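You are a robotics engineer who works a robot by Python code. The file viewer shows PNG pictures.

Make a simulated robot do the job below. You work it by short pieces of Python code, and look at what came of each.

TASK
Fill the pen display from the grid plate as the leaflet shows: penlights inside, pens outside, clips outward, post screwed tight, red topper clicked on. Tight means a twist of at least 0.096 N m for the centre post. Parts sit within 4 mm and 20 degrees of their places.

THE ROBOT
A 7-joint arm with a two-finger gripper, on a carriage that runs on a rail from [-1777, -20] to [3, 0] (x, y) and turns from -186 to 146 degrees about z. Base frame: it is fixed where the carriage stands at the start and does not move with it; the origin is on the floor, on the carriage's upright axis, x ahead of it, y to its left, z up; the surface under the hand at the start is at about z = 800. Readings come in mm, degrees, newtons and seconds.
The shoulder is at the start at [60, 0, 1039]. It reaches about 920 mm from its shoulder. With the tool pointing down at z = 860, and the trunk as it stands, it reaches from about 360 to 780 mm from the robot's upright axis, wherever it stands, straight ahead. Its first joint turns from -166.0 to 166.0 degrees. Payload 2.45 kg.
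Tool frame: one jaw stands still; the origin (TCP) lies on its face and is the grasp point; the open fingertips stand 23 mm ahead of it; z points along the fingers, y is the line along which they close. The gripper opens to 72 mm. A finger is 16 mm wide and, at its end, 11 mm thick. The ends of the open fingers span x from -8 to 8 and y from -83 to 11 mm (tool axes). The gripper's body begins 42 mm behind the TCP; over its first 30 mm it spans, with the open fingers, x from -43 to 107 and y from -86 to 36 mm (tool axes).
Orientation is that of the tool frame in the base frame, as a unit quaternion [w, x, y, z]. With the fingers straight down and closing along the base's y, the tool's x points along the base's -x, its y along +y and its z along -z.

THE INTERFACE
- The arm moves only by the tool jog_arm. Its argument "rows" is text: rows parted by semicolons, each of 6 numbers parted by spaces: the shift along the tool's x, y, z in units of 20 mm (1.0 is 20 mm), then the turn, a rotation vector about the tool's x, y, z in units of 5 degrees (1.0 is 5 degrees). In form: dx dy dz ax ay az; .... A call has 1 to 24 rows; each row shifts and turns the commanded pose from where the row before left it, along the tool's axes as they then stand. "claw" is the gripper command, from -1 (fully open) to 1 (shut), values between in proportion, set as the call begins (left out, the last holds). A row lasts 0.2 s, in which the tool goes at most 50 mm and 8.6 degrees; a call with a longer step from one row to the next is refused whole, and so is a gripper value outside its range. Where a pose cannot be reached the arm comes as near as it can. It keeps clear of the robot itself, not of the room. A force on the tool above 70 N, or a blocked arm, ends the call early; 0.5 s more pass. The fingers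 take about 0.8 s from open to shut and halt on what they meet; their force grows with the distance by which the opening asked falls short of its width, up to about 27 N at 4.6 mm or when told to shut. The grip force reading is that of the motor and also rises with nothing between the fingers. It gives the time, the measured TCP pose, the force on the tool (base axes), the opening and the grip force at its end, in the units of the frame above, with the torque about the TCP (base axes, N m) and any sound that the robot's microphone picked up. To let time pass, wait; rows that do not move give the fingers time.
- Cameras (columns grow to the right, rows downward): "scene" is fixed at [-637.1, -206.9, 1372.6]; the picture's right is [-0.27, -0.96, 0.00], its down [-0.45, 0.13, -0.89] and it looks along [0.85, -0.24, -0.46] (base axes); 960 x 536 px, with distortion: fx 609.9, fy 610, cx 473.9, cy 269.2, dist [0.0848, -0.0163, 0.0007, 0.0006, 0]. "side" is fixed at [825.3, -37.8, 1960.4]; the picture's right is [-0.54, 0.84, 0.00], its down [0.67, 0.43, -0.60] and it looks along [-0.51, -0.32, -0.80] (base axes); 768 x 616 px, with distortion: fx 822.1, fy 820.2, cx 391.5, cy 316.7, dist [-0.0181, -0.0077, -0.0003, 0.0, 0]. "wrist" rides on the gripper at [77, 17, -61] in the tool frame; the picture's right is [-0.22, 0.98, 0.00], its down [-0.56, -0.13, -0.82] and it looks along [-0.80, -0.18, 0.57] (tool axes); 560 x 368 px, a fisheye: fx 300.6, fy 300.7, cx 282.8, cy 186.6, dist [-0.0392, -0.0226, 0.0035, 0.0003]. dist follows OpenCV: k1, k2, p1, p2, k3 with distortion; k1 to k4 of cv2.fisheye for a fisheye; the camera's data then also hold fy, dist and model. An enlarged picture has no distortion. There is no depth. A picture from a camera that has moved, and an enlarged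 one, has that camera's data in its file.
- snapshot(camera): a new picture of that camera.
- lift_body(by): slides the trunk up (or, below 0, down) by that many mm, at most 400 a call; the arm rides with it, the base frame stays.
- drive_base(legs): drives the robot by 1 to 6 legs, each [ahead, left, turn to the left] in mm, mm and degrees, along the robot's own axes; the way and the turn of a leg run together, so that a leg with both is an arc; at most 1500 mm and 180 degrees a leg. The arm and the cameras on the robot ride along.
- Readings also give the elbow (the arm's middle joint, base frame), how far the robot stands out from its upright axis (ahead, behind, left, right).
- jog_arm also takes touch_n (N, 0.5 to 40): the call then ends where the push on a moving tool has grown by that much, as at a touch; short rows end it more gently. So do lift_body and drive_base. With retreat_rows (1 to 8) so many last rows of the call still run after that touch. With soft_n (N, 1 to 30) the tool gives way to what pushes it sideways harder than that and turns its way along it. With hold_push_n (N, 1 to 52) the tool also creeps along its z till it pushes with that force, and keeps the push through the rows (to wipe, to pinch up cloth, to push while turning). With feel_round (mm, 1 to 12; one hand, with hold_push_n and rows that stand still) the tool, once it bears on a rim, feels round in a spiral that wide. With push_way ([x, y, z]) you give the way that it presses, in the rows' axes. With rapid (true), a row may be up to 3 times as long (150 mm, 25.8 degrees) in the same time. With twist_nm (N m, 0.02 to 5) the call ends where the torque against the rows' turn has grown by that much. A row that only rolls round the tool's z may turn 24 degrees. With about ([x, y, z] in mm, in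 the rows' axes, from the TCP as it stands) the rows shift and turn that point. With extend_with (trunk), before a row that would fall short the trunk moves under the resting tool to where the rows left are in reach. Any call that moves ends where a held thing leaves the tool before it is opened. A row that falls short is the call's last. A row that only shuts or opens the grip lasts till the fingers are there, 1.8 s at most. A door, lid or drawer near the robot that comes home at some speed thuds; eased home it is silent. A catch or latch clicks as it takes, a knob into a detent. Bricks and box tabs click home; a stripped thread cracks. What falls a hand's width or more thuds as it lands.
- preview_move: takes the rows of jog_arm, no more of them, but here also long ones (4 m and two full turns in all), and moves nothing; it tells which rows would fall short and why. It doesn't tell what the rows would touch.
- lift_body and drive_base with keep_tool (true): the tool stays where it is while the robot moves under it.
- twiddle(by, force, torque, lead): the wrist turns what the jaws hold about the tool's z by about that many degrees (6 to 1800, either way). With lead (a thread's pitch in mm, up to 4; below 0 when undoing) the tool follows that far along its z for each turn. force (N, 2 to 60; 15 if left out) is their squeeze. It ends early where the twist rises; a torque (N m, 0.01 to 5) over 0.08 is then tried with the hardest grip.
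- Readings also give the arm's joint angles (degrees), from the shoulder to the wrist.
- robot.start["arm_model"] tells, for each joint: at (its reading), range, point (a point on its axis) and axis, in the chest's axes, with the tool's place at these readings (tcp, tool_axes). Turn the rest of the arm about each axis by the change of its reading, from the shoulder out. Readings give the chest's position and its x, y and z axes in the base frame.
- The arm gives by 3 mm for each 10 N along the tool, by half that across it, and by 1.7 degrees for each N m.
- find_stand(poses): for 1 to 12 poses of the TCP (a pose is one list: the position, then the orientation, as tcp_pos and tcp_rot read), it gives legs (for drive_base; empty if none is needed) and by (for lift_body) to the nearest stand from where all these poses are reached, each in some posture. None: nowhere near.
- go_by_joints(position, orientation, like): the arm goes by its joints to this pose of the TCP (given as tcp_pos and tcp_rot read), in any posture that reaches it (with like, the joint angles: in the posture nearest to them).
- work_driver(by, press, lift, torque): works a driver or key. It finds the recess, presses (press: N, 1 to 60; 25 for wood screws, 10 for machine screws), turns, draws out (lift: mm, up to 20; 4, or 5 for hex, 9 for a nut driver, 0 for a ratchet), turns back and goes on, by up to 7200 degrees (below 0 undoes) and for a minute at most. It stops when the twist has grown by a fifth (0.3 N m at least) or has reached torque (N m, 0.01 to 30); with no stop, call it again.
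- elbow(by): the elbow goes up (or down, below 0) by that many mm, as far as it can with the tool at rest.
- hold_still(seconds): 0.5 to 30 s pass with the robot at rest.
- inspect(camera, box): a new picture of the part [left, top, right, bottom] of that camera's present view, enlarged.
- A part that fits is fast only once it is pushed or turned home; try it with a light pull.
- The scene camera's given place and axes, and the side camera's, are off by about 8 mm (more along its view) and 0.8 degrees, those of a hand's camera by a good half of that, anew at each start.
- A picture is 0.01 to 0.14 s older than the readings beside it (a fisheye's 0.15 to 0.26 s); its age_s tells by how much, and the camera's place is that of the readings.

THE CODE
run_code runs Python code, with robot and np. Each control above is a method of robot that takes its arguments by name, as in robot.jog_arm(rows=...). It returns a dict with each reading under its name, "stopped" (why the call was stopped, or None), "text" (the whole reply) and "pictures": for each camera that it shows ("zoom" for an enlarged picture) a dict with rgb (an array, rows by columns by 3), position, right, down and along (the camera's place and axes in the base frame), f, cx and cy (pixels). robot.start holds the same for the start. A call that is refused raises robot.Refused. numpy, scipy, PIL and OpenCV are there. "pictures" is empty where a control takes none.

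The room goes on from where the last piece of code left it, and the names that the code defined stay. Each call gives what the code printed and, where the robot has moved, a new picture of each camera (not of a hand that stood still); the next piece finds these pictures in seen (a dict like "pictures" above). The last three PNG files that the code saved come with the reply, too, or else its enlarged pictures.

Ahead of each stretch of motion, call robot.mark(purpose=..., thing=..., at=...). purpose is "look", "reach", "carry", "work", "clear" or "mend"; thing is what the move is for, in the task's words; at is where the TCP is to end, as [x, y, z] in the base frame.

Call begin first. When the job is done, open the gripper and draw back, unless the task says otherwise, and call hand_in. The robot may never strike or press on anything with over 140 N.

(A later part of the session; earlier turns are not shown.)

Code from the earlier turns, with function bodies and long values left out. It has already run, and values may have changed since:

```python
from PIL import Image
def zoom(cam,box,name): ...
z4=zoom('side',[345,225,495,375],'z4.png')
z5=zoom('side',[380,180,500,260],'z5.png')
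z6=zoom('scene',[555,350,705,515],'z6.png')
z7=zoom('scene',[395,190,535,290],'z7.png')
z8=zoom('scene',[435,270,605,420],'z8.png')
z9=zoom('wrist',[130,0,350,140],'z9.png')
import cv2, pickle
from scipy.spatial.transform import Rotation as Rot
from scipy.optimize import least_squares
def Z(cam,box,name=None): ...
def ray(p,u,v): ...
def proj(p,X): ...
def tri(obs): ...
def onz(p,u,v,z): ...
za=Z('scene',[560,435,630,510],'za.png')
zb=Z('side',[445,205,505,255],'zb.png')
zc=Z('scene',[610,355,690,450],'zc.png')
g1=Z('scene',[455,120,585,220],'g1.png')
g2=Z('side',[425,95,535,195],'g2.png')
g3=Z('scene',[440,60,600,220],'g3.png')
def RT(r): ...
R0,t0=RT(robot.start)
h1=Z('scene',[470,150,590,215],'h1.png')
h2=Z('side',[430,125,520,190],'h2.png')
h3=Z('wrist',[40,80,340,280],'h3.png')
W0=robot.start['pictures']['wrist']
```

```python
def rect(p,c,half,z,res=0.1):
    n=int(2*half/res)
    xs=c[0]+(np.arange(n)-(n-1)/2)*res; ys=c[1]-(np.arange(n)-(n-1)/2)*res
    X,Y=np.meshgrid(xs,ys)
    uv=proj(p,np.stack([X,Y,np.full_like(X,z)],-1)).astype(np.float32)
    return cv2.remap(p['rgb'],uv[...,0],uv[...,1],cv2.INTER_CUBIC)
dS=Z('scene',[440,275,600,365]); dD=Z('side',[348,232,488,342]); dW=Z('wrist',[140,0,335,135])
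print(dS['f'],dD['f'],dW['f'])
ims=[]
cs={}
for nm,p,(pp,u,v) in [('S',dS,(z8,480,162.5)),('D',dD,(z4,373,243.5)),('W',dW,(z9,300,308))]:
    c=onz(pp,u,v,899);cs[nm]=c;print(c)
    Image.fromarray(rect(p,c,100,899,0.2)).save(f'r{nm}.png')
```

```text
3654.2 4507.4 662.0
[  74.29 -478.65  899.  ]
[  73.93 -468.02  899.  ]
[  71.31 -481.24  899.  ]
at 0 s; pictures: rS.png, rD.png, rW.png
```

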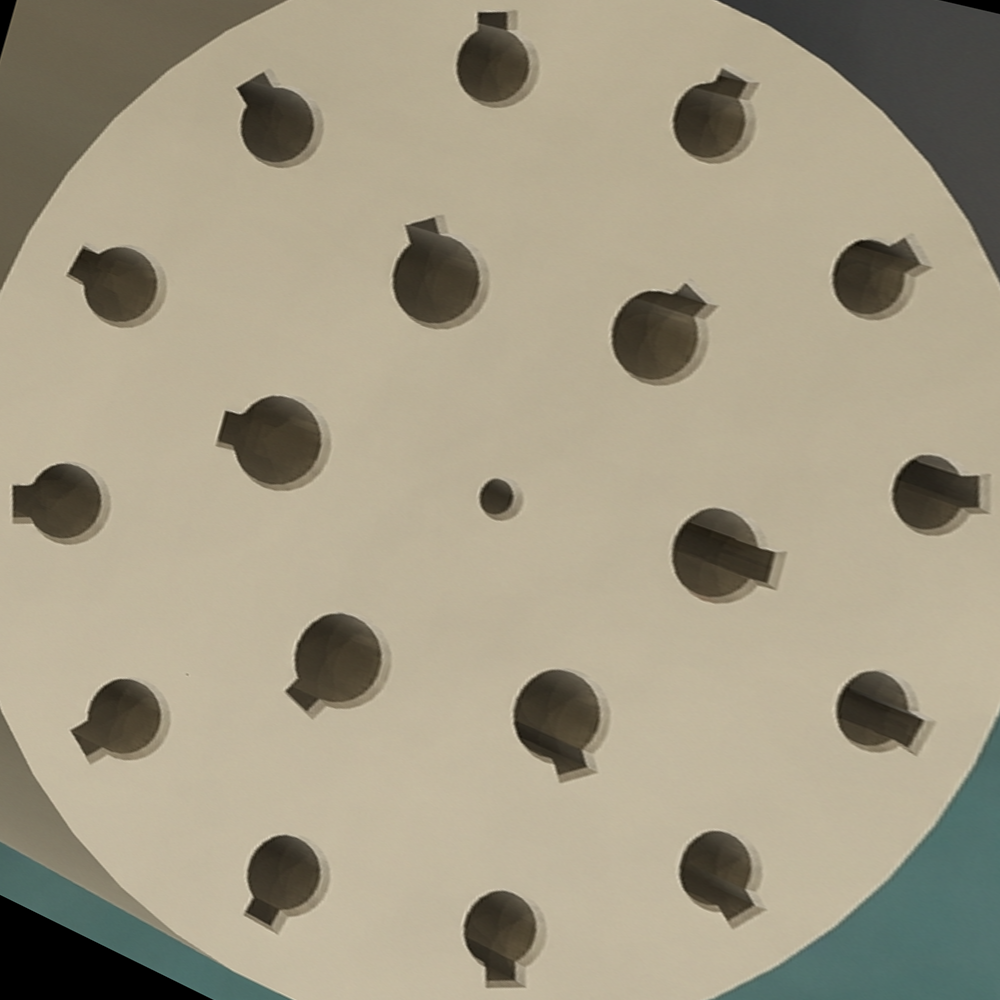

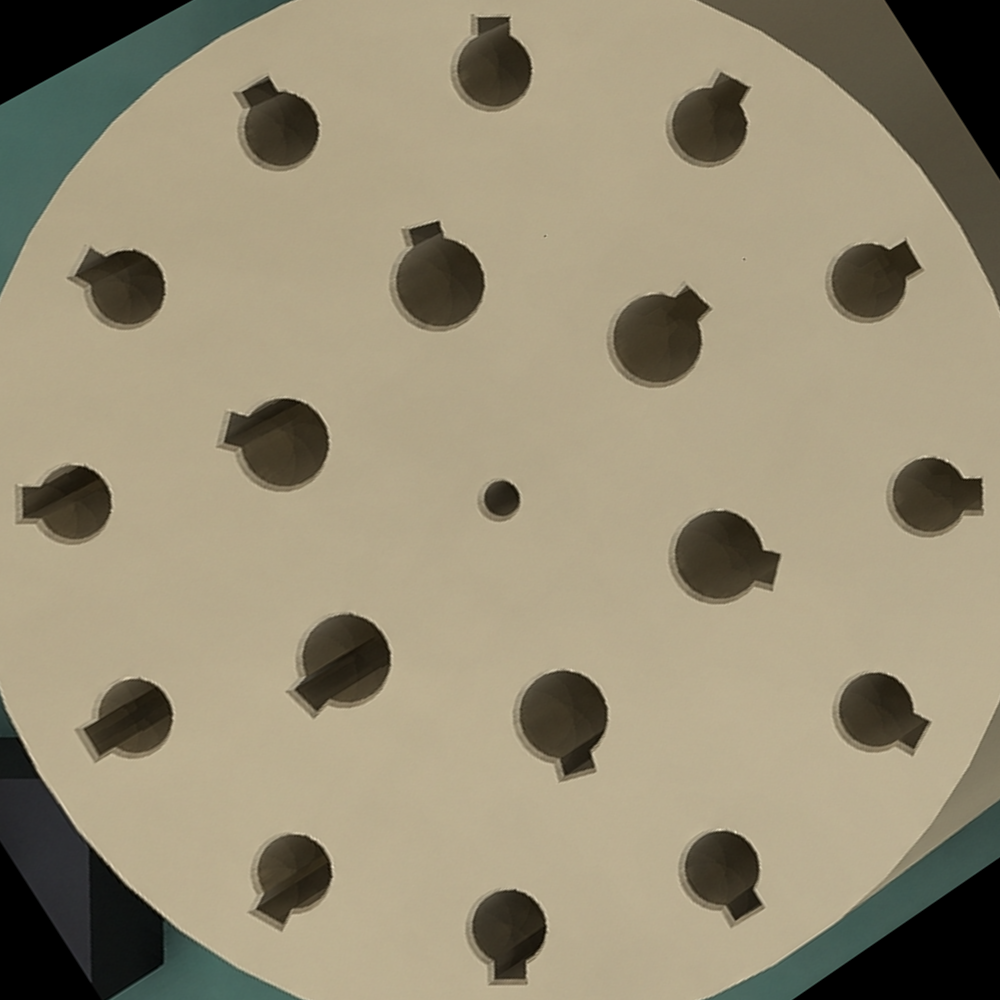

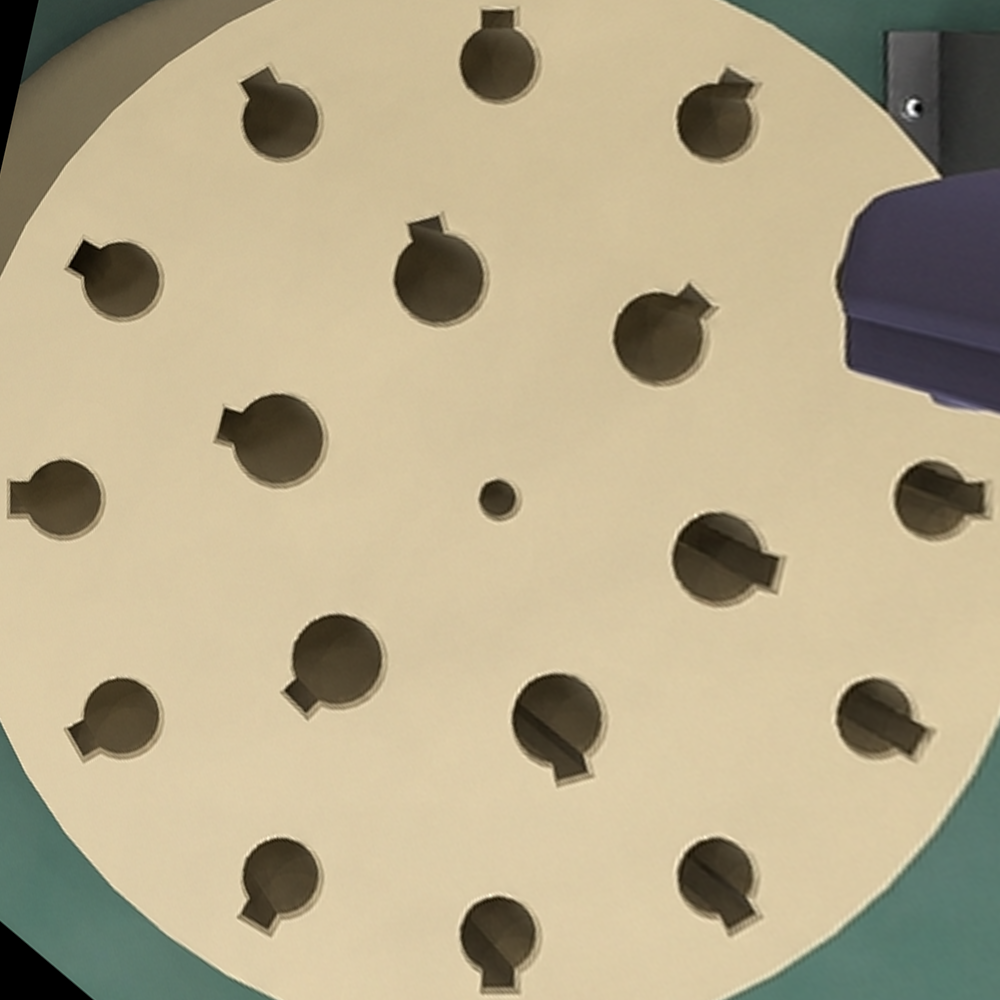

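```python
from scipy.ndimage import map_coordinates, gaussian_filter1d, gaussian_filter
def samp(p,X,ch=None):
    uv=proj(p,X)
    if 'gray' not in p: p['gray']=p['rgb'].astype(float).mean(2)
    g=p['gray'] if ch is None else ch
    return map_coordinates(g,[uv[...,1],uv[...,0]],order=3 if g.size<1 else 1,mode='nearest')
def fitcirc(P,r=None,fs=0.1):
    c0=P.mean(0)
    if r is None:
        s=least_squares(lambda a:np.linalg.norm(P-a[:2],axis=1)-a[2],[*c0,np.linalg.norm(P-c0,axis=1).mean()],loss='cauchy',f_scale=fs)
        return s.x[:2],s.x[2],np.median(abs(s.fun))
    s=least_squares(lambda a:np.linalg.norm(P-a[:2],axis=1)-r,c0,loss='cauchy',f_scale=fs)
    return s.x[:2],r,np.median(abs(s.fun))
def fithole(p,c,r,z,key=None,win=1.6,thr=0.045):
    c=np.array(c[:2],float)
    for it in range(3):
        pts=[]
        for a in np.radians(np.arange(0,360,5)):
            if key is not None and abs((np.degrees(a)-key+180)%360-180)<38: continue
            rs=np.arange(r-win,r+win,0.04)
            X=np.stack([c[0]+rs*np.cos(a),c[1]+rs*np.sin(a),np.full_like(rs,z)],-1)
            g=gaussian_filter1d(samp(p,X),3); lev=g[-6:].mean()
            d=np.gradient(g,0.04)/lev
            idx=[i for i in range(2,len(d)-2) if d[i]>d[i-1] and d[i]>=d[i+1] and d[i]>thr*3 and g[max(i-8,0)]<lev*(1-thr)]
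            if idx: pts.append(X[idx[-1],:2])
        if len(pts)<15: return None
        c,rr,e=fitcirc(np.array(pts))
        win=max(0.9,win*0.7)
    return c,rr,e,len(pts)
HOLES=[('c',0,0,4.3)]+[(f'i{k}',45.5,45+60*k,9.6) for k in range(6)]+[(f'o{k}',86.5,30*k,8.2) for k in range(12)]
OBS=[]  # (camname, pic, pointname, u, v, sigma_px)
for nm,p,rot,sc in [('S',dS,0.6,1.0),('D',dD,0.6,0.992),('W',dW,0,1.008)]:
    for h,Rr,a,r in HOLES:
        c=cs[nm][:2]+sc*Rr*np.array([np.cos(np.radians(a+rot)),np.sin(np.radians(a+rot))])
        f=fithole(p,c,r,899,key=None if h=='c' else a)
        print(nm,h,f[0]-cs[nm][:2],'r %.2f e %.3f n %d'%f[1:])
        u,v=proj(p,[*f[0],899]); OBS.append((nm,p,h,u,v,0.4))
pS=Z('scene',[405,192,515,278],'pS.png'); pD=Z('side',[240,338,405,500],'pD.png')
```

```text
S c [0.29 0.19] r 4.33 e 0.047 n 67
S i0 [32.05 32.52] r 9.64 e 0.049 n 57
S i1 [-11.77  43.83] r 9.68 e 0.052 n 50
S i2 [-43.41  11.46] r 9.65 e 0.048 n 52
S i3 [-31.41 -32.16] r 9.61 e 0.064 n 50
S i4 [ 12.45 -43.34] r 9.67 e 0.051 n 51
S i5 [ 44.09 -11.1 ] r 9.61 e 0.060 n 50
S o0 [86.72  1.07] r 8.23 e 0.050 n 52
S o1 [74.78 44.19] r 8.22 e 0.048 n 57
S o2 [42.92 75.55] r 8.27 e 0.036 n 57
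S o3 [-0.39 86.7 ] r 8.26 e 0.045 n 53
S o4 [-43.55  74.66] r 8.26 e 0.041 n 50
S o5 [-74.9  42.7] r 8.27 e 0.045 n 51
S o6 [-86.11  -0.68] r 8.25 e 0.042 n 56
S o7 [-74.17 -43.79] r 8.26 e 0.046 n 57
S o8 [-42.25 -75.11] r 8.25 e 0.048 n 55
S o9 [  1.08 -86.28] r 8.26 e 0.094 n 54
S o10 [ 44.21 -74.26] r 8.27 e 0.071 n 53
S o11 [ 75.55 -42.25] r 8.25 e 0.065 n 54
D c [-0.27 -0.09] r 4.29 e 0.048 n 70
D i0 [30.89 31.96] r 9.56 e 0.062 n 57
D i1 [-12.63  43.18] r 9.51 e 0.074 n 57
D i2 [-43.53  10.99] r 9.39 e 0.063 n 57
D i3 [-31.4  -32.13] r 9.56 e 0.097 n 57
D i4 [ 12.   -43.28] r 9.48 e 0.069 n 57
D i5 [ 43.21 -11.4 ] r 9.48 e 0.090 n 57
D o0 [85.39  0.57] r 8.09 e 0.080 n 57
D o1 [73.1  43.41] r 8.08 e 0.091 n 57
D o2 [41.28 74.69] r 8.16 e 0.071 n 57
D o3 [-1.79 85.79] r 8.15 e 0.062 n 57
D o4 [-44.3   73.81] r 8.10 e 0.070 n 57
D o5 [-75.06  42.1 ] r 8.10 e 0.067 n 57
D o6 [-85.86  -0.82] r 8.15 e 0.074 n 57
D o7 [-73.59 -43.7 ] r 8.11 e 0.089 n 57
D o8 [-41.77 -74.78] r 8.15 e 0.089 n 57
D o9 [  1.15 -85.68] r 8.05 e 0.068 n 57
D o10 [ 43.75 -73.94] r 8.12 e 0.065 n 57
D o11 [ 74.55 -42.34] r 8.12 e 0.065 n 57
W c [0.16 0.01] r 4.30 e 0.084 n 72
W i0 [32.36 32.26] r 9.59 e 0.099 n 57
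W i1 [-11.56  44.17] r 9.59 e 0.069 n 57
W i2 [-43.92  11.75] r 9.58 e 0.082 n 57
W i3 [-31.97 -32.31] r 9.60 e 0.060 n 57
W i4 [ 11.99 -44.29] r 9.69 e 0.105 n 57
W i5 [ 44.2  -11.81] r 9.66 e 0.086 n 57
W o0 [86.77 -0.24] r 7.93 e 0.150 n 57
Traceback (most recent call last):
  File "code9", line 36, in <module>
    print(nm,h,f[0]-cs[nm][:2],'r %.2f e %.3f n %d'%f[1:])
               ~^^^
TypeError: 'NoneType' object is not subscriptable
at 0 s; pictures: none, as the robot has not moved
```

```python
OBS=[o for o in OBS if o[0]!='W']
for nm,p,rot,sc in [('W',dW,0,1.008)]:
    for h,Rr,a,r in HOLES:
        if h in('o1',): continue
        c=cs[nm][:2]+sc*Rr*np.array([np.cos(np.radians(a+rot)),np.sin(np.radians(a+rot))])
        f=fithole(p,c,r,899,key=None if h=='c' else a)
        print(nm,h,f[0]-cs[nm][:2],'r %.2f e %.3f n %d'%f[1:])
        u,v=proj(p,[*f[0],899]); OBS.append((nm,p,h,u,v,0.4 if h!='o0' else 1.5))
pS=Z('scene',[405,192,515,278],'pS.png'); pD=Z('side',[240,338,405,500],'pD.png'); pW=Z('wrist',[225,125,345,245],'pW.png')
```

```text
W c [0.16 0.01] r 4.30 e 0.084 n 72
W i0 [32.36 32.26] r 9.59 e 0.099 n 57
W i1 [-11.56  44.17] r 9.59 e 0.069 n 57
W i2 [-43.92  11.75] r 9.58 e 0.082 n 57
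W i3 [-31.97 -32.31] r 9.60 e 0.060 n 57
W i4 [ 11.99 -44.29] r 9.69 e 0.105 n 57
W i5 [ 44.2  -11.81] r 9.66 e 0.086 n 57
W o0 [86.77 -0.24] r 7.93 e 0.150 n 57
W o2 [43.65 75.51] r 8.15 e 0.089 n 57
W o3 [ 0.19 87.29] r 8.16 e 0.071 n 57
W o4 [-43.49  75.72] r 8.30 e 0.074 n 57
W o5 [-75.47  43.92] r 8.38 e 0.036 n 57
W o6 [-87.06  -0.1 ] r 8.14 e 0.079 n 57
W o7 [-75.26 -43.69] r 8.18 e 0.085 n 57
W o8 [-43.49 -75.81] r 8.24 e 0.103 n 57
W o9 [  0.17 -87.48] r 8.32 e 0.098 n 57
W o10 [ 43.77 -75.73] r 8.29 e 0.144 n 57
W o11 [ 75.54 -43.73] r 8.21 e 0.112 n 57
at 0 s; pictures: pS.png, pD.png, pW.png
```

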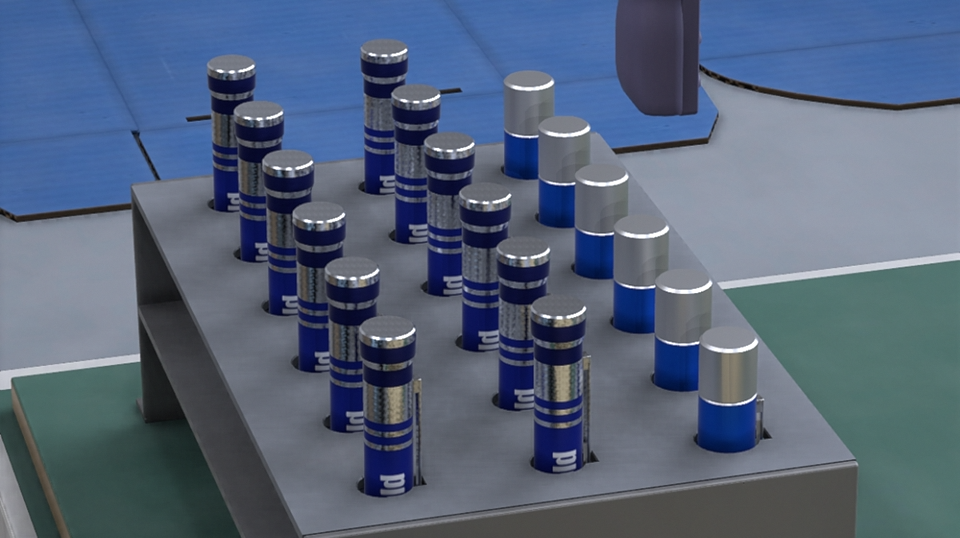

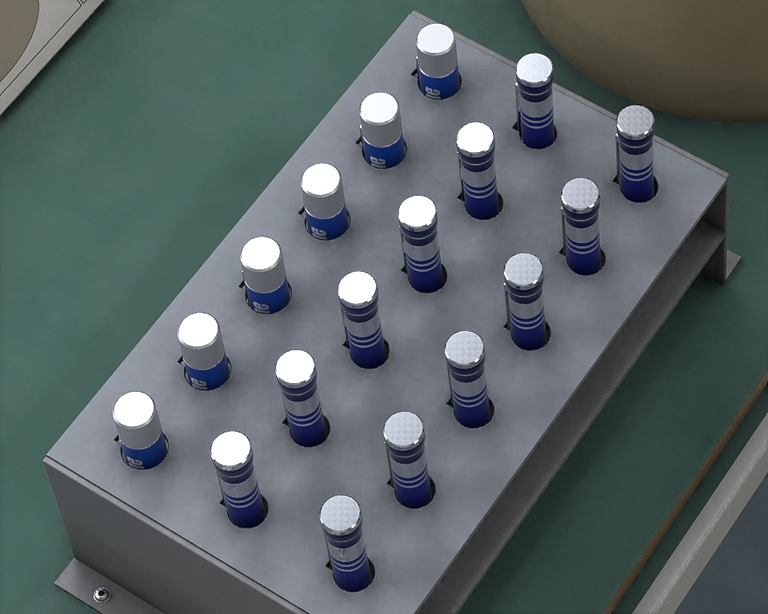

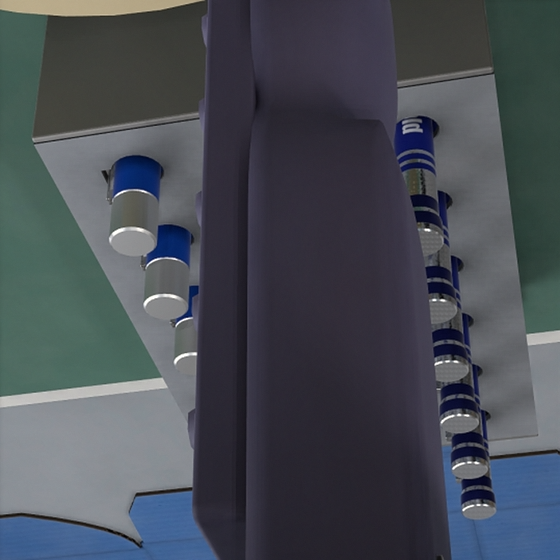

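```python
tS={'N':[(387.5,329),(352,268.5),(319,212),(288.5,160),(259,110),(231.5,63.5)],
'M':[(559,307.5),(523.5,247.5),(485,193),(449.5,142),(416,93.5),(384,47.5)],
'L':[(729.5,339),(684,280),(642,226.5),(602,175),(565,126),(529.5,80)]}
tD={'L':[(435,39),(378.5,108),(320.5,180),(260,253.5),(198,329.5),(134,409)],
'M':[(534,69),(475,138),(417.5,212),(357.5,288),(295,367),(231,449)],
'N':[(635,121),(580,194),(523.5,270),(464.5,348),(404,429),(341,513)]}
O2=[]
for r_ in 'LMN':
    for k in range(6):
        O2.append(('S',pS,f'{r_}{k}',*tS[r_][k],1.2)); O2.append(('D',pD,f'{r_}{k}',*tD[r_][k],1.2))
O2+=[('W',pW,'L0',132.5,241,1.5),('W',pW,'L1',166,307.5,1.5),('W',pW,'N5',478.5,512,1.5),('W',pW,'N4',470,470,1.5),('W',pW,'N3',460,424,1.5)]
O2+=[('S',pS,'pc0',857,462,1.5),('D',pD,'pc0',414,12,1.5),('W',pW,'pc0',33,141,1.5),
     ('S',z7,'pc1',302,472,1.5),('D',pD,'pc1',727,175,1.5),('W',pW,'pc1',494,71,1.5),
     ('S',pS,'pc2',597,133,1.5),('D',pD,'pc2',44,459,1.5),('S',pS,'pc3',131,185,1.5),('W',pW,'pc3',538,437,1.5)]
O2+=[('S',zc,'post',507.5,60,1.5),('D',z5,'post',199,142.5,1.5),('S',za,'pin',412,118,2),('D',zb,'pin',190,483,2),
     ('S',za,'top',469.5,247,3),('D',zb,'top',448,218,3),
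     ('S',zc,'b0',308.5,310,1.5),('D',z5,'b0',246,418,30),('S',zc,'b1',416.5,452,1.5),('D',z5,'b1',310,332,1.5)]
O2=[o for o in O2 if o[2]!='b0']
# tool points: (cam,pic,pose index,[x,y,z],side,u,v,sigma)
POSES=[(R0,t0)]
TOBS=[('S',h1,0,[8,0,23],1,199,491,3),('S',h1,0,[8,-72.1,23],-1,683,437,3),('S',h1,0,[-8,-72.1,23],-1,643,401,3),
('D',h2,0,[-8,0,23],1,497,513,3),('D',h2,0,[-8,-72.1,23],-1,131,356,3),('D',h2,0,[8,-72.1,23],-1,174,309,3),
('W',h3,0,[8,-72.1,23],-1,228,219,2),('W',h3,0,[-8,-72.1,23],-1,261,253,2),('W',h3,0,[8,0,23],1,464,178,2)]
for p in (dW,pW,h3,z9): p['pose']=0
def corr(p,a,dp=None):
    # a: offset in the camera's own axes (3 shift mm, 3 rot rad); dp: base shift
    B=np.stack([p['right'],p['down'],p['along']],1)
    U,_,Vt=np.linalg.svd(B);B=U@Vt
    B2=B@Rot.from_rotvec(a[3:6]).as_matrix()
    q=dict(p);q['position']=p['position']+B@a[:3];q['right'],q['down'],q['along']=B2.T
    return q
def holepos(a,h):
    cx,cy,z,th,Ri,Ro=a
    if h=='c': return np.array([cx,cy,z])
    k=int(h[1:])
    Rr,an=(Ri,45+60*k) if h[0]=='i' else (Ro,30*k)
    an=np.radians(an+th)
    return np.array([cx+Rr*np.cos(an),cy+Rr*np.sin(an),z])
HN=[h[0] for h in HOLES]
def solve(OBS,TOBS,verbose=True):
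    names=sorted({o[2] for o in OBS if o[2] not in HN})
    X0=[tri([(o[1],o[3],o[4]) for o in OBS if o[2]==n])[0] for n in names]
    x0=np.r_[np.zeros(18),[72,-478,899,0,45.5,87],0,[940,930,900],np.ravel(X0)]
    def un(x):
        return {'S':x[:6],'D':x[6:12],'W':x[12:18]},x[18:24],x[24],x[25:28],dict(zip(names,x[28:].reshape(-1,3)))
    def f(x):
        C,H,nub,zz,P=un(x);r=[];cache={}
        def cp(c,p):
            if id(p) not in cache: cache[id(p)]=corr(p,C[c])
            return cache[id(p)]
        for c,p,n,u,v,s in OBS:
            X=holepos(H,n) if n in HN else P[n]
            r+=list((proj(cp(c,p),X)-[u,v])/s)
        for c,p,i,pt,sd,u,v,s in TOBS:
            R,t=POSES[i];X=t+R@(np.array(pt)+[0,sd*nub,0])
            r+=list((proj(cp(c,p),X)-[u,v])/s)
        for c,sp,sr in(('S',6,0.6),('D',6,0.6),('W',3,0.35)):
            r+=list(C[c][:3]/sp)+list(C[c][3:]/np.radians(sr))
        r.append(nub/0.7)
        for n in names:
            if n[0] in 'MN' and len(n)==2: r.append((P[n][2]-zz[0])/0.15)
            if n[0]=='L': r.append((P[n][2]-zz[1])/0.15)
            if n[:2]=='pc': r.append((P[n][2]-zz[2])/0.15)
        return np.array(r)
    s=least_squares(f,x0,loss='soft_l1',x_scale='jac')
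    C,H,nub,zz,P=un(s.x)
    cov=np.linalg.inv(s.jac.T@s.jac);sd=np.sqrt(np.diag(cov))
    if verbose:
        for c in C: print(c,C[c][:3],np.degrees(C[c][3:]))
        print('H',H,sd[18:24],'nub',nub,'zz',zz,'rms',np.sqrt(np.mean(s.fun**2)))
        for n in names: print(n,P[n])
        k=2*len(OBS);print(s.fun[k:k+2*len(TOBS)].reshape(-1,2).T)
        print([ (OBS[i][0],OBS[i][2],s.fun[2*i:2*i+2]) for i in range(len(OBS)) if abs(s.fun[2*i:2*i+2]).max()>2])
    return C,H,zz,P
C,H,zz,P=solve(OBS+O2,TOBS)
```

```text
S [-1.63 -6.11  1.34] [ 0.05 -0.01 -0.03]
D [-5.78  2.87  0.64] [0.55 0.   0.17]
W [ 1.68  4.74 -0.79] [-0.09  0.63 -0.15]
H [  72.56 -475.5   909.      0.56   44.83   85.7 ] [0.5  0.48 0.9  0.23 0.19 0.36] nub 0.6958412502604482 zz [944.15 928.06 897.64] rms 0.4268470370544274
L0 [ 262.35 -506.58  928.05]
L1 [ 302.51 -506.17  928.09]
L2 [ 342.16 -505.81  928.04]
L3 [ 382.02 -505.43  928.05]
L4 [ 421.74 -505.13  928.07]
L5 [ 461.59 -504.63  928.08]
M0 [ 261.89 -458.04  944.11]
M1 [ 301.86 -459.11  944.16]
M2 [ 341.72 -458.54  944.16]
M3 [ 381.46 -458.2   944.15]
M4 [ 421.42 -457.9   944.15]
M5 [ 461.3  -457.41  944.17]
N0 [ 261.34 -410.67  944.11]
N1 [ 301.37 -410.27  944.14]
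N2 [ 341.33 -409.84  944.16]
N3 [ 381.08 -409.48  944.16]
N4 [ 420.85 -409.02  944.18]
N5 [ 460.64 -408.66  944.19]
b1 [-120.64 -567.18  832.94]
pc0 [ 239.03 -536.22  897.64]
pc1 [ 237.97 -381.44  897.67]
pc2 [ 485.66 -534.03  897.61]
pc3 [ 484.24 -378.97  897.64]
pin [-116.76 -497.22  820.21]
post [ -95.62 -591.77  917.38]
top [-166.56 -481.92  843.13]
[[-0.6  -0.65 -1.18 -0.59 -0.59  0.23 -1.35 -0.46 -0.68]
 [-0.19  0.25 -0.49  0.23  0.73 -0.83 -0.12  0.01 -0.5 ]]
[]
at 0 s; pictures: none, as the robot has not moved
```

```python
def K(c,p): return corr(p,C[c])
def rawray_pic(cam,u,v):
    p=robot.start['pictures'][cam]
    Kmat=np.array([[p['f'],0,p['cx']],[0,p['fy'],p['cy']],[0,0,1]])
    x,y=cv2.undistortPoints(np.array([[[u,v]]],float),Kmat,p['dist'])[0,0]
    q=K('S' if cam=='scene' else 'D',p)
    return q,p['cx']+x*p['f'],p['cy']+y*p['f']
for nm,a,b in [('BR',(690,385),(346,232)),('BL',(569,261),(203,387)),('TL',(652,126),(92,245)),('TR',(827,205),(268,94))]:
    print(nm,tri([rawray_pic('scene',*a),rawray_pic('side',*b)]))
def draw(p,segs,name,col=(255,0,0),scale=1):
    im=p['rgb'].copy()
    if scale!=1: im=cv2.resize(im,None,fx=scale,fy=scale,interpolation=cv2.INTER_CUBIC)
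    for s in segs:
        uv=(proj(p,np.array(s))+0.5)*scale-0.5
        cv2.polylines(im,[np.round(uv*16).astype(np.int32)],False,col,1,cv2.LINE_AA,4)
    if name: Image.fromarray(im).save(name)
    return im
def circ(c,r,R=np.eye(3),n=48):
    a=np.linspace(0,2*np.pi,n+1)
    return np.array(c)+ (np.stack([r*np.cos(a),r*np.sin(a),0*a],1))@R.T
def box(R,t,x,y,z):
    S=[]
    for zz_ in z: S.append([t+R@np.array([a,b,zz_]) for a,b in[(x[0],y[0]),(x[1],y[0]),(x[1],y[1]),(x[0],y[1]),(x[0],y[0])]])
    for a in x:
        for b in y: S.append([t+R@np.array([a,b,z[0]]),t+R@np.array([a,b,z[1]])])
    return S
S=box(R0,t0,(-20,20),(-80,25),(-42,-80))+box(R0,t0,(-43,-20),(-16,16),(-50,-85))
draw(K('S',g3),S,'a.png');draw(K('D',g2),S,'b.png')
px,py=P['post'][:2]
S=[circ([px,py,917.4],3.5),circ([px,py,907.4],9),circ([px,py,833],9)]
draw(K('S',zc),S,'c.png')
```

```text
BR (array([ -33.29, -698.19,  816.28]), [np.float64(1.9877419129896121), np.float64(1.9877419129893623)])
BL (array([ 382.36, -696.37,  815.68]), [np.float64(0.7076611592314735), np.float64(0.7076611592311642)])
TL (array([ 384.3 , -842.73, 1078.37]), [np.float64(0.14635339960812632), np.float64(0.14635339960819438)])
TR (array([ -33.89, -845.94, 1076.32]), [np.float64(2.2290222079613833), np.float64(2.229022207961012)])
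at 0 s; pictures: a.png, b.png, c.png
```

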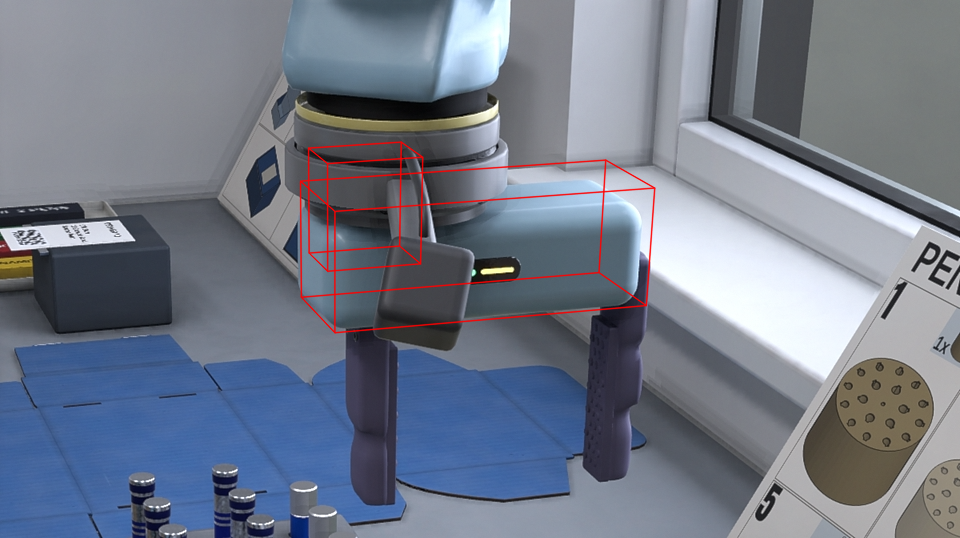

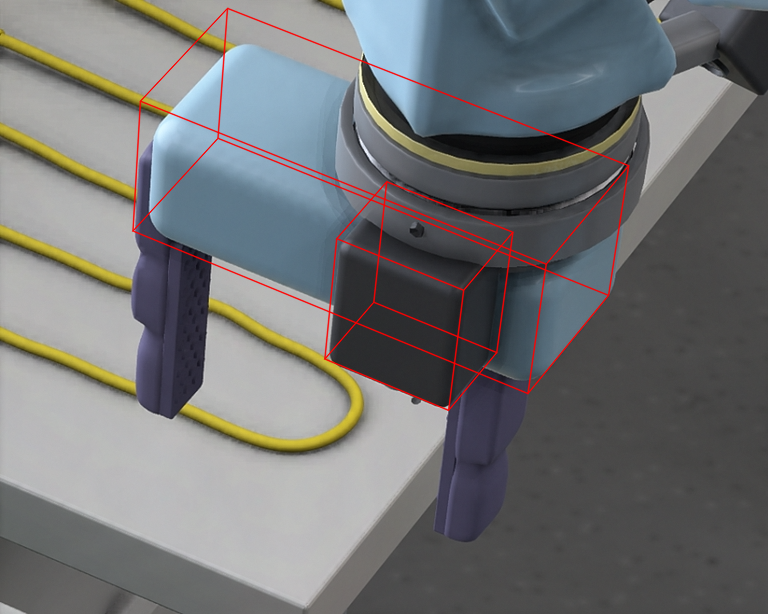

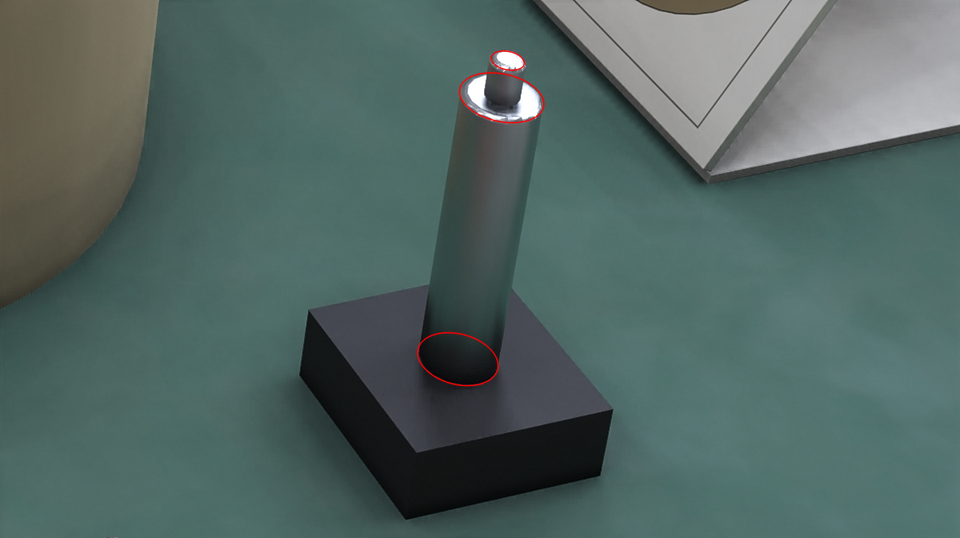

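```python
def Ryaw(psi):
    a=np.radians(psi);c,s=np.cos(a),np.sin(a)
    return np.array([[c,s,0],[s,-c,0],[0,0,-1.]])
def yaw_of(R): return np.degrees(np.arctan2(R[1,0],R[0,0]))
CMD={'R':Ryaw(180),'t':t0.copy(),'psi':180.}
LOG=[]
def mkrows(poses):
    R,t=CMD['R'],CMD['t'];rows=[]
    for R2,t2 in poses:
        d=R.T@(t2-t)/20;w=np.degrees(Rot.from_matrix(R.T@R2).as_rotvec())/5
        rows.append(' '.join('%.4f'%v for v in np.r_[d,w]));R,t=R2,t2
    return ';'.join(rows)
def claw(mm): return float(np.clip(1-2*mm/72,-1,1))
def show(r):
    R,t=RT(r);e=np.degrees(Rot.from_matrix(R@CMD['R'].T).as_rotvec())
    print('t',r['time_s'],'tcp',t,'err',t-CMD['t'],'rot err',e,'yaw %.1f'%yaw_of(R),'\n  F',r['force'],'M',r['moment'],'open',r['opening'],'grip',r['grip_force'],'J',r['joint angles'],'stopped',r['stopped'])
    known=('time_s','tcp_pos','tcp_rot','force:','moment','opening','grip_force','joint angles','elbow','trunk travel','robot x','stands out','chest')
    for l in r['text'].split('\n'):
        if not l.startswith(known): print('  >',l)
def jog(poses,**kw):
    global last
    r=robot.jog_arm(rows=mkrows(poses),**kw)
    CMD['R'],CMD['t']=poses[-1][0].copy(),poses[-1][1].copy()
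    y=yaw_of(CMD['R']);
    last=r;LOG.append((CMD['R'].copy(),CMD['t'].copy(),r));show(r);return r
def ease(n):
    s=np.arange(1,n+1)/n
    return 0.5*s+0.5*(3*s**2-2*s**3)
def bez(pts,s):
    pts=np.array(pts,float)
    while len(pts)>1: pts=pts[:-1]*(1-s)+pts[1:]*s
    return pts[0]
def curve(ctrl,n):
    ss=np.linspace(0,1,400);Q=np.array([bez(ctrl,s) for s in ss])
    L=np.r_[0,np.cumsum(np.linalg.norm(np.diff(Q,axis=0),axis=1))]
    return [np.array([np.interp(e*L[-1],L,Q[:,k]) for k in range(3)]) for e in ease(n)]
post=P['post'].copy()
goal=np.array([post[0],post[1]+9+3,955.])
pts=curve([CMD['t'],[goal[0],goal[1],1050],goal],10)
poses=[(Ryaw(180),p) for p in pts]
print(robot.preview_move(rows=mkrows(poses))['text'])
robot.mark(purpose='reach',thing='centre post',at=[float(goal[0]),float(goal[1]-3),890.])
r=jog(poses,claw=claw(30))
print(r['pictures'].keys())
```

```text
every row is in reach
t 2.5 tcp [ -93.4 -578.1  955.3] err [2.22 1.67 0.3 ] rot err [-0.11  0.11 -0.11] yaw 179.9 
  F [0.4, -0.2, -0.2] M [-0.02, -0.03, 0.0] open 30.3 grip 0.2 J [86.6, 49.2, -32.4, 81.0, 9.9, 68.1, -143.8] stopped None
  > joints allow a turn about the tool's z of: [360.0, -70.0]
dict_keys([])
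at 2 s; pictures: scene, wrist, side
```

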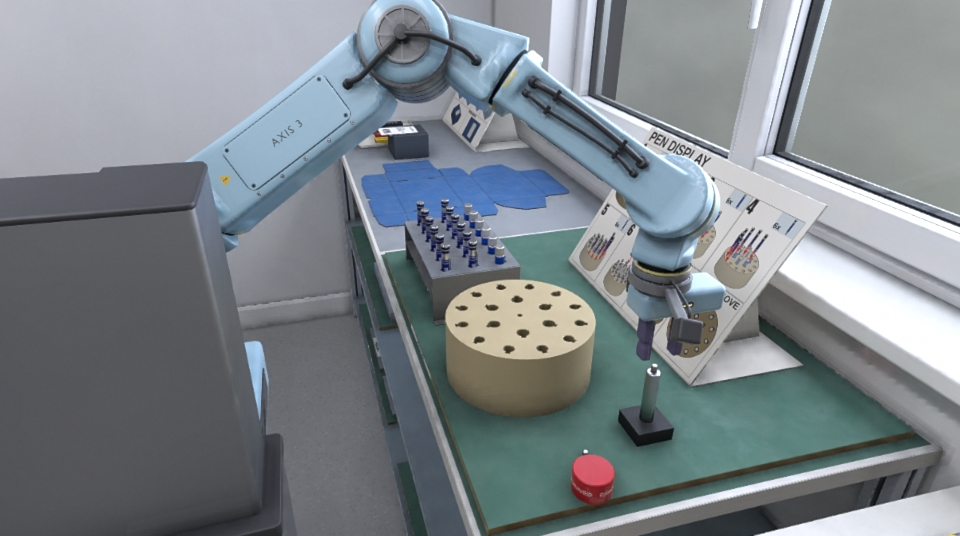

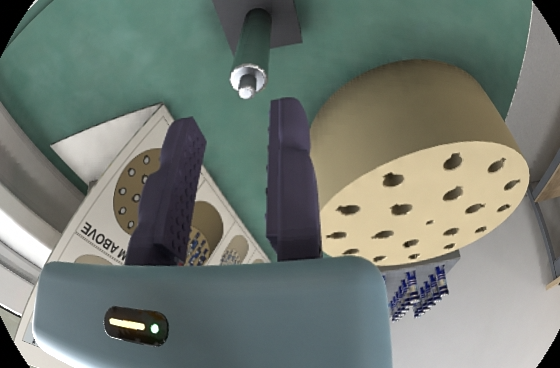

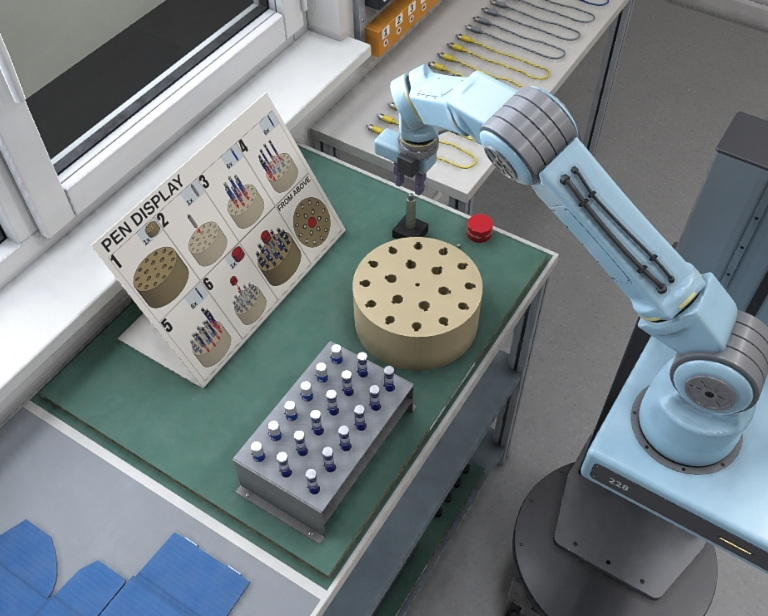

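```python
def rawuv(cam,X):
    p=robot.start['pictures'][cam];q=K('S' if cam=='scene' else 'D',p)
    d=np.array(X,float)-q['position'];v=np.array([d@q['right'],d@q['down'],d@q['along']])
    Kmat=np.array([[p['f'],0,p['cx']],[0,p['fy'],p['cy']],[0,0,1]])
    return cv2.projectPoints(v[None],np.zeros(3),np.zeros(3),Kmat,p['dist'])[0][0,0]
def ZA(cam,X,w=None,name=None):
    u,v=rawuv(cam,X)
    if w is None: w=120 if cam=='scene' else 96
    h=w*(536/960 if cam=='scene' else 616/768)
    return Z(cam,[round(u-w/2),round(v-h/2),round(u+w/2),round(v+h/2)],name)
R1,t1=RT(last);POSES.append((R1,t1))
a1=ZA('scene',[post[0],post[1],930],name='a.png');a2=ZA('side',[post[0],post[1],930],w=72,name='b.png')
a3=Z('wrist',[165,10,325,170],'c.png');a4=Z('wrist',[325,125,535,275])
print(a3['position'],t1+R1@[77,17,-61], W0['position'],t0+R0@[77,17,-61])
print(R1.T@(a3['position']-t1),R0.T@(W0['position']-t0))
for pt in [[8,0.7,23],[-8,0.7,23],[8,-31,23],[-8,-31,23]]:
    X=t1+R1@pt;print(pt,proj(K('S',a1),X),proj(K('D',a2),X),proj(K('W',a3),X))
print(proj(K('S',a1),post),proj(K('D',a2),post),proj(K('W',a3),post))
```

```text
[-172.3 -561.2 1016.5] [-170.24 -560.82 1016.42] [ -88.1 -387.5 1198.2] [ -88.04 -388.32 1199.62]
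[ 79.06  16.62 -61.08] [ 77.06  17.83 -59.58]
[8, 0.7, 23] [419.47 288.96] [476.42 310.63] [390.62 361.54]
[-8, 0.7, 23] [366.84 230.35] [426.78 366.89] [415.42 447.79]
[8, -31, 23] [603.09 255.67] [317.49 240.38] [167.63 400.76]
[-8, -31, 23] [547.72 198.22] [267.32 295.84] [214.06 479.46]
[469.8  331.01] [384.63 363.35] [308.43 344.24]
at 2 s; pictures: a.png, b.png, c.png
```

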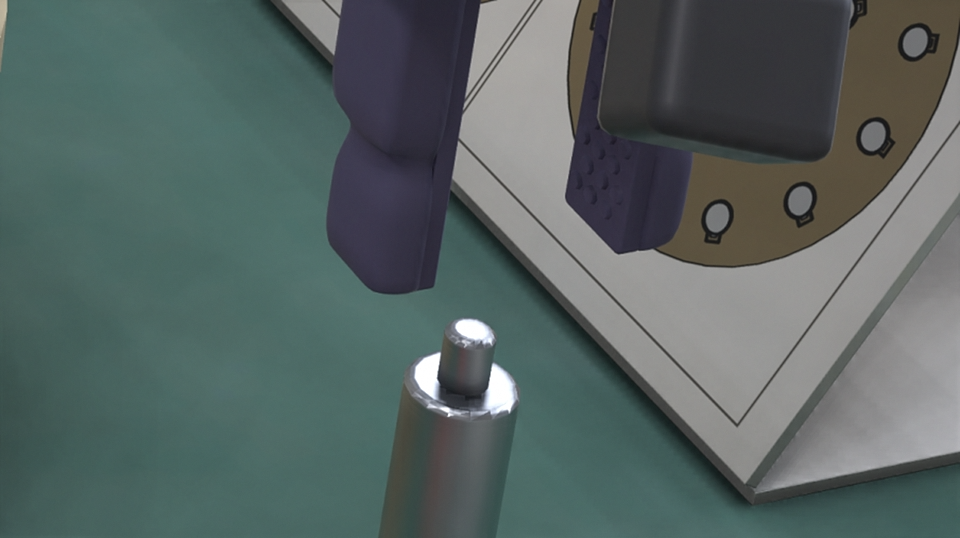

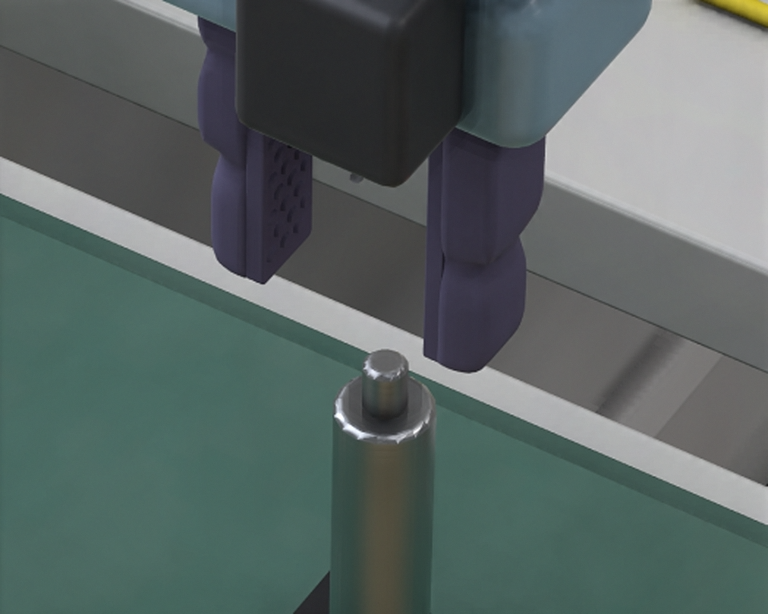

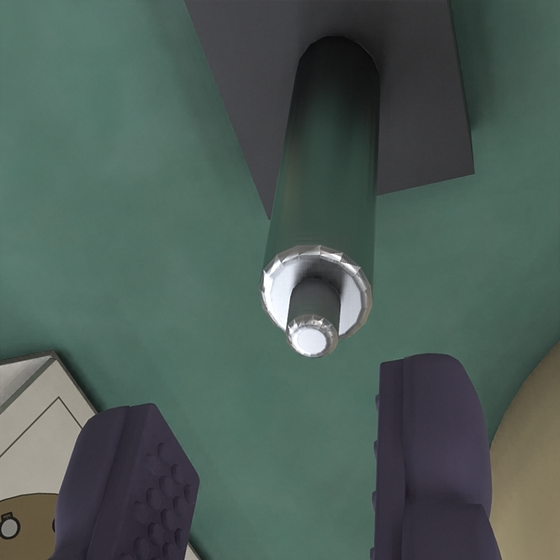

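```python
B0=np.stack([W0['right'],W0['down'],W0['along']],1)
def orth(B):
    U,_,Vt=np.linalg.svd(B);return U@Vt
BW=orth(np.array([[-0.22,0.98,0],[-0.56,-0.13,-0.82],[-0.80,-0.18,0.57]]).T)
BW=orth(R0.T@B0+R1.T@np.stack([a3['right'],a3['down'],a3['along']],1))
def wcam(p,R,t,a):
    B=R@BW@Rot.from_rotvec(a[3:6]).as_matrix()
    q=dict(p);q['position']=t+R@(np.array([77,17,-61.])+a[:3]);q['right'],q['down'],q['along']=B.T
    return q
PO=[dict(cR=Ryaw(180),ct=t0.copy(),R=R0,t=t0),dict(cR=CMD['R'].copy(),ct=CMD['t'].copy(),R=R1,t=t1)]
for p in (a3,a4): p['pose']=1
O3=[('S',a1,'post',469.5,329,1.5),('D',a2,'post',385.5,363,1.5),('W',a3,'post',311,340,1.5)]
TOBS+=[('S',a1,1,[8,0,23],1,434,287,2),('S',a1,1,[8,-30.2,23],-1,620,254,2),('S',a1,1,[-8,-30.2,23],-1,566,199,2),
('D',a2,1,[-8,0,23],1,424,356,2),('D',a2,1,[-8,-30.2,23],-1,264,283,2),('D',a2,1,[8,-30.2,23],-1,311,229,2),
('W',a3,1,[8,0,23],1,381,362,3),('W',a3,1,[8,-30.2,23],-1,154,403,3),('W',a3,1,[-8,-30.2,23],-1,199,478,3)]
def solve(OBS,TOBS,verbose=True,extra=None):
    global C,H,zz,P,EST,OFF,NUB
    names=sorted({o[2] for o in OBS if o[2] not in HN})
    X0=[P[n] if n in P else tri([(o[1],o[3],o[4]) for o in OBS if o[2]==n])[0] for n in names]
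    npo=len(PO)
    x0=np.r_[C['S'],C['D'],np.zeros(6),H,0.7,zz,np.zeros(3),0,0,np.zeros(6*npo),np.ravel(X0)]
    def un(x):
        E=x[33:33+6*npo].reshape(-1,6)
        return {'S':x[:6],'D':x[6:12],'W':x[12:18]},x[18:24],x[24],x[25:28],x[28:31],x[31:33],E,dict(zip(names,x[33+6*npo:].reshape(-1,3)))
    groups={}
    for j,o in enumerate(OBS): groups.setdefault(id(o[1]),[]).append(j)
    def f(x):
        C,H,nub,zz,off,fg,E,P=un(x);cache={}
        est=[(Rot.from_rotvec(e[3:]).as_matrix()@po['cR'],po['ct']+e[:3]) for e,po in zip(E,PO)]
        def cp(c,p):
            if id(p) not in cache: cache[id(p)]=corr(p,C[c]) if c!='W' else wcam(p,*est[p['pose']],C['W'])
            return cache[id(p)]
        PP=dict(P);PP.update({h:holepos(H,h) for h in HN})
        r0=np.zeros((len(OBS),2))
        for js in groups.values():
            o=OBS[js[0]]
            r0[js]=(proj(cp(o[0],o[1]),np.array([PP[OBS[j][2]] for j in js]))-np.array([OBS[j][3:5] for j in js]))/np.array([[OBS[j][5]] for j in js])
        r=list(r0.ravel())
        for c,p,i,pt,sd,u,v,s in TOBS:
            R,t=est[i];X=t+R@(np.array(pt)+[np.sign(pt[0])*fg[0],sd*nub,fg[1]])
            r+=list((proj(cp(c,p),X)-[u,v])/s)
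        for c,sp,sr in(('S',6,0.6),('D',6,0.6),('W',3,0.35)):
            r+=list(C[c][:3]/sp)+list(C[c][3:]/np.radians(sr))
        r+=[nub/0.7,fg[0]/0.4,fg[1]/0.4]
        for e,po,(R,t) in zip(E,PO,est):
            r+=list((t-po['t'])/1.0)+list(Rot.from_matrix(R@po['R'].T).as_rotvec()/np.radians(0.15))
            r+=list((e[:3]-off)/0.5)+list(e[3:]/np.radians(0.2))
        for n in names:
            if n[0] in 'MN' and len(n)==2: r.append((P[n][2]-zz[0])/0.15)
            if n[0]=='L': r.append((P[n][2]-zz[1])/0.15)
            if n[:2]=='pc': r.append((P[n][2]-zz[2])/0.15)
        if extra: r+=extra(C,H,P,est)
        return np.array(r)
    s=least_squares(f,x0,loss='soft_l1',x_scale='jac',max_nfev=40)
    C,H,NUB,zz,OFF,fg,E,P=un(s.x)
    EST=[(Rot.from_rotvec(e[3:]).as_matrix()@po['cR'],po['ct']+e[:3]) for e,po in zip(E,PO)]
    cov=np.linalg.inv(s.jac.T@s.jac);sd=np.sqrt(np.diag(cov))
    if verbose:
        for c in C: print(c,C[c][:3],np.degrees(C[c][3:]))
        print('H',H,sd[18:24],'nub',NUB,fg,'zz',zz,'off',OFF,'rms',np.sqrt(np.mean(s.fun**2)))
        for e,po,(R,t) in zip(E,PO,EST): print('pose',t,'-cmd',e[:3],np.degrees(e[3:]),'-read',t-po['t'])
        for n in names:
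            if verbose>1 or n in('L0','L5','N0','N5','post','top','b1'): print(n,P[n])
        k=2*len(OBS);print(s.fun[k:k+2*len(TOBS)].reshape(-1,2).T)
        print([ (OBS[i][0],OBS[i][2],s.fun[2*i:2*i+2]) for i in range(len(OBS)) if abs(s.fun[2*i:2*i+2]).max()>2])
solve(OBS+O2+O3,TOBS)
def KW(p,i=None): return wcam(p,*EST[p['pose'] if i is None else i],C['W'])
q=KW(a4)
draw(q,[circ(holepos(H,h),r) for h,_,_,r in HOLES],'a.png',scale=2);
```

```text
S [-3.68 -5.85  0.68] [0.05 0.06 0.  ]
D [-6.64  4.06 -1.9 ] [0.55 0.05 0.22]
W [-2.42  2.28 -3.13] [-0.04  0.49 -0.13]
H [  73.3  -474.63  908.36    0.49   44.91   85.84] [1.05 1.21 0.9  0.17 0.12 0.21] nub 0.8809199026109857 [-0.33  0.05] zz [943.59 927.46 896.99] off [0.85 0.81 0.11] rms 0.4467073153395953
pose [ -10.65 -404.66 1138.26] -cmd [ 0.55  0.94 -0.24] [-0.05  0.1  -0.04] -read [ 0.55  0.94 -0.24]
pose [ -94.46 -579.09  955.45] -cmd [1.16 0.68 0.45] [-0.09  0.06 -0.09] -read [-1.06 -0.99  0.15]
L0 [ 263.37 -506.    927.45]
L5 [ 462.97 -504.3   927.48]
N0 [ 262.48 -409.92  943.55]
N5 [ 462.13 -408.16  943.62]
b1 [-120.34 -566.21  832.17]
post [ -95.44 -590.81  916.8 ]
top [-166.23 -480.75  842.39]
[[-0.88 -0.58 -0.6  -0.04 -0.58 -0.48 -0.94 -0.78 -0.32 -0.19 -0.85 -0.58 -0.16 -0.43  0.01 -0.37 -0.59  0.08]
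 [-0.41 -0.01 -0.2  -0.18  0.46 -0.37  0.21 -0.4  -0.34  0.09 -0.24 -0.27 -0.98 -0.04  0.47 -0.65 -0.85 -0.21]]
[]
at 2 s; pictures: a.png
```

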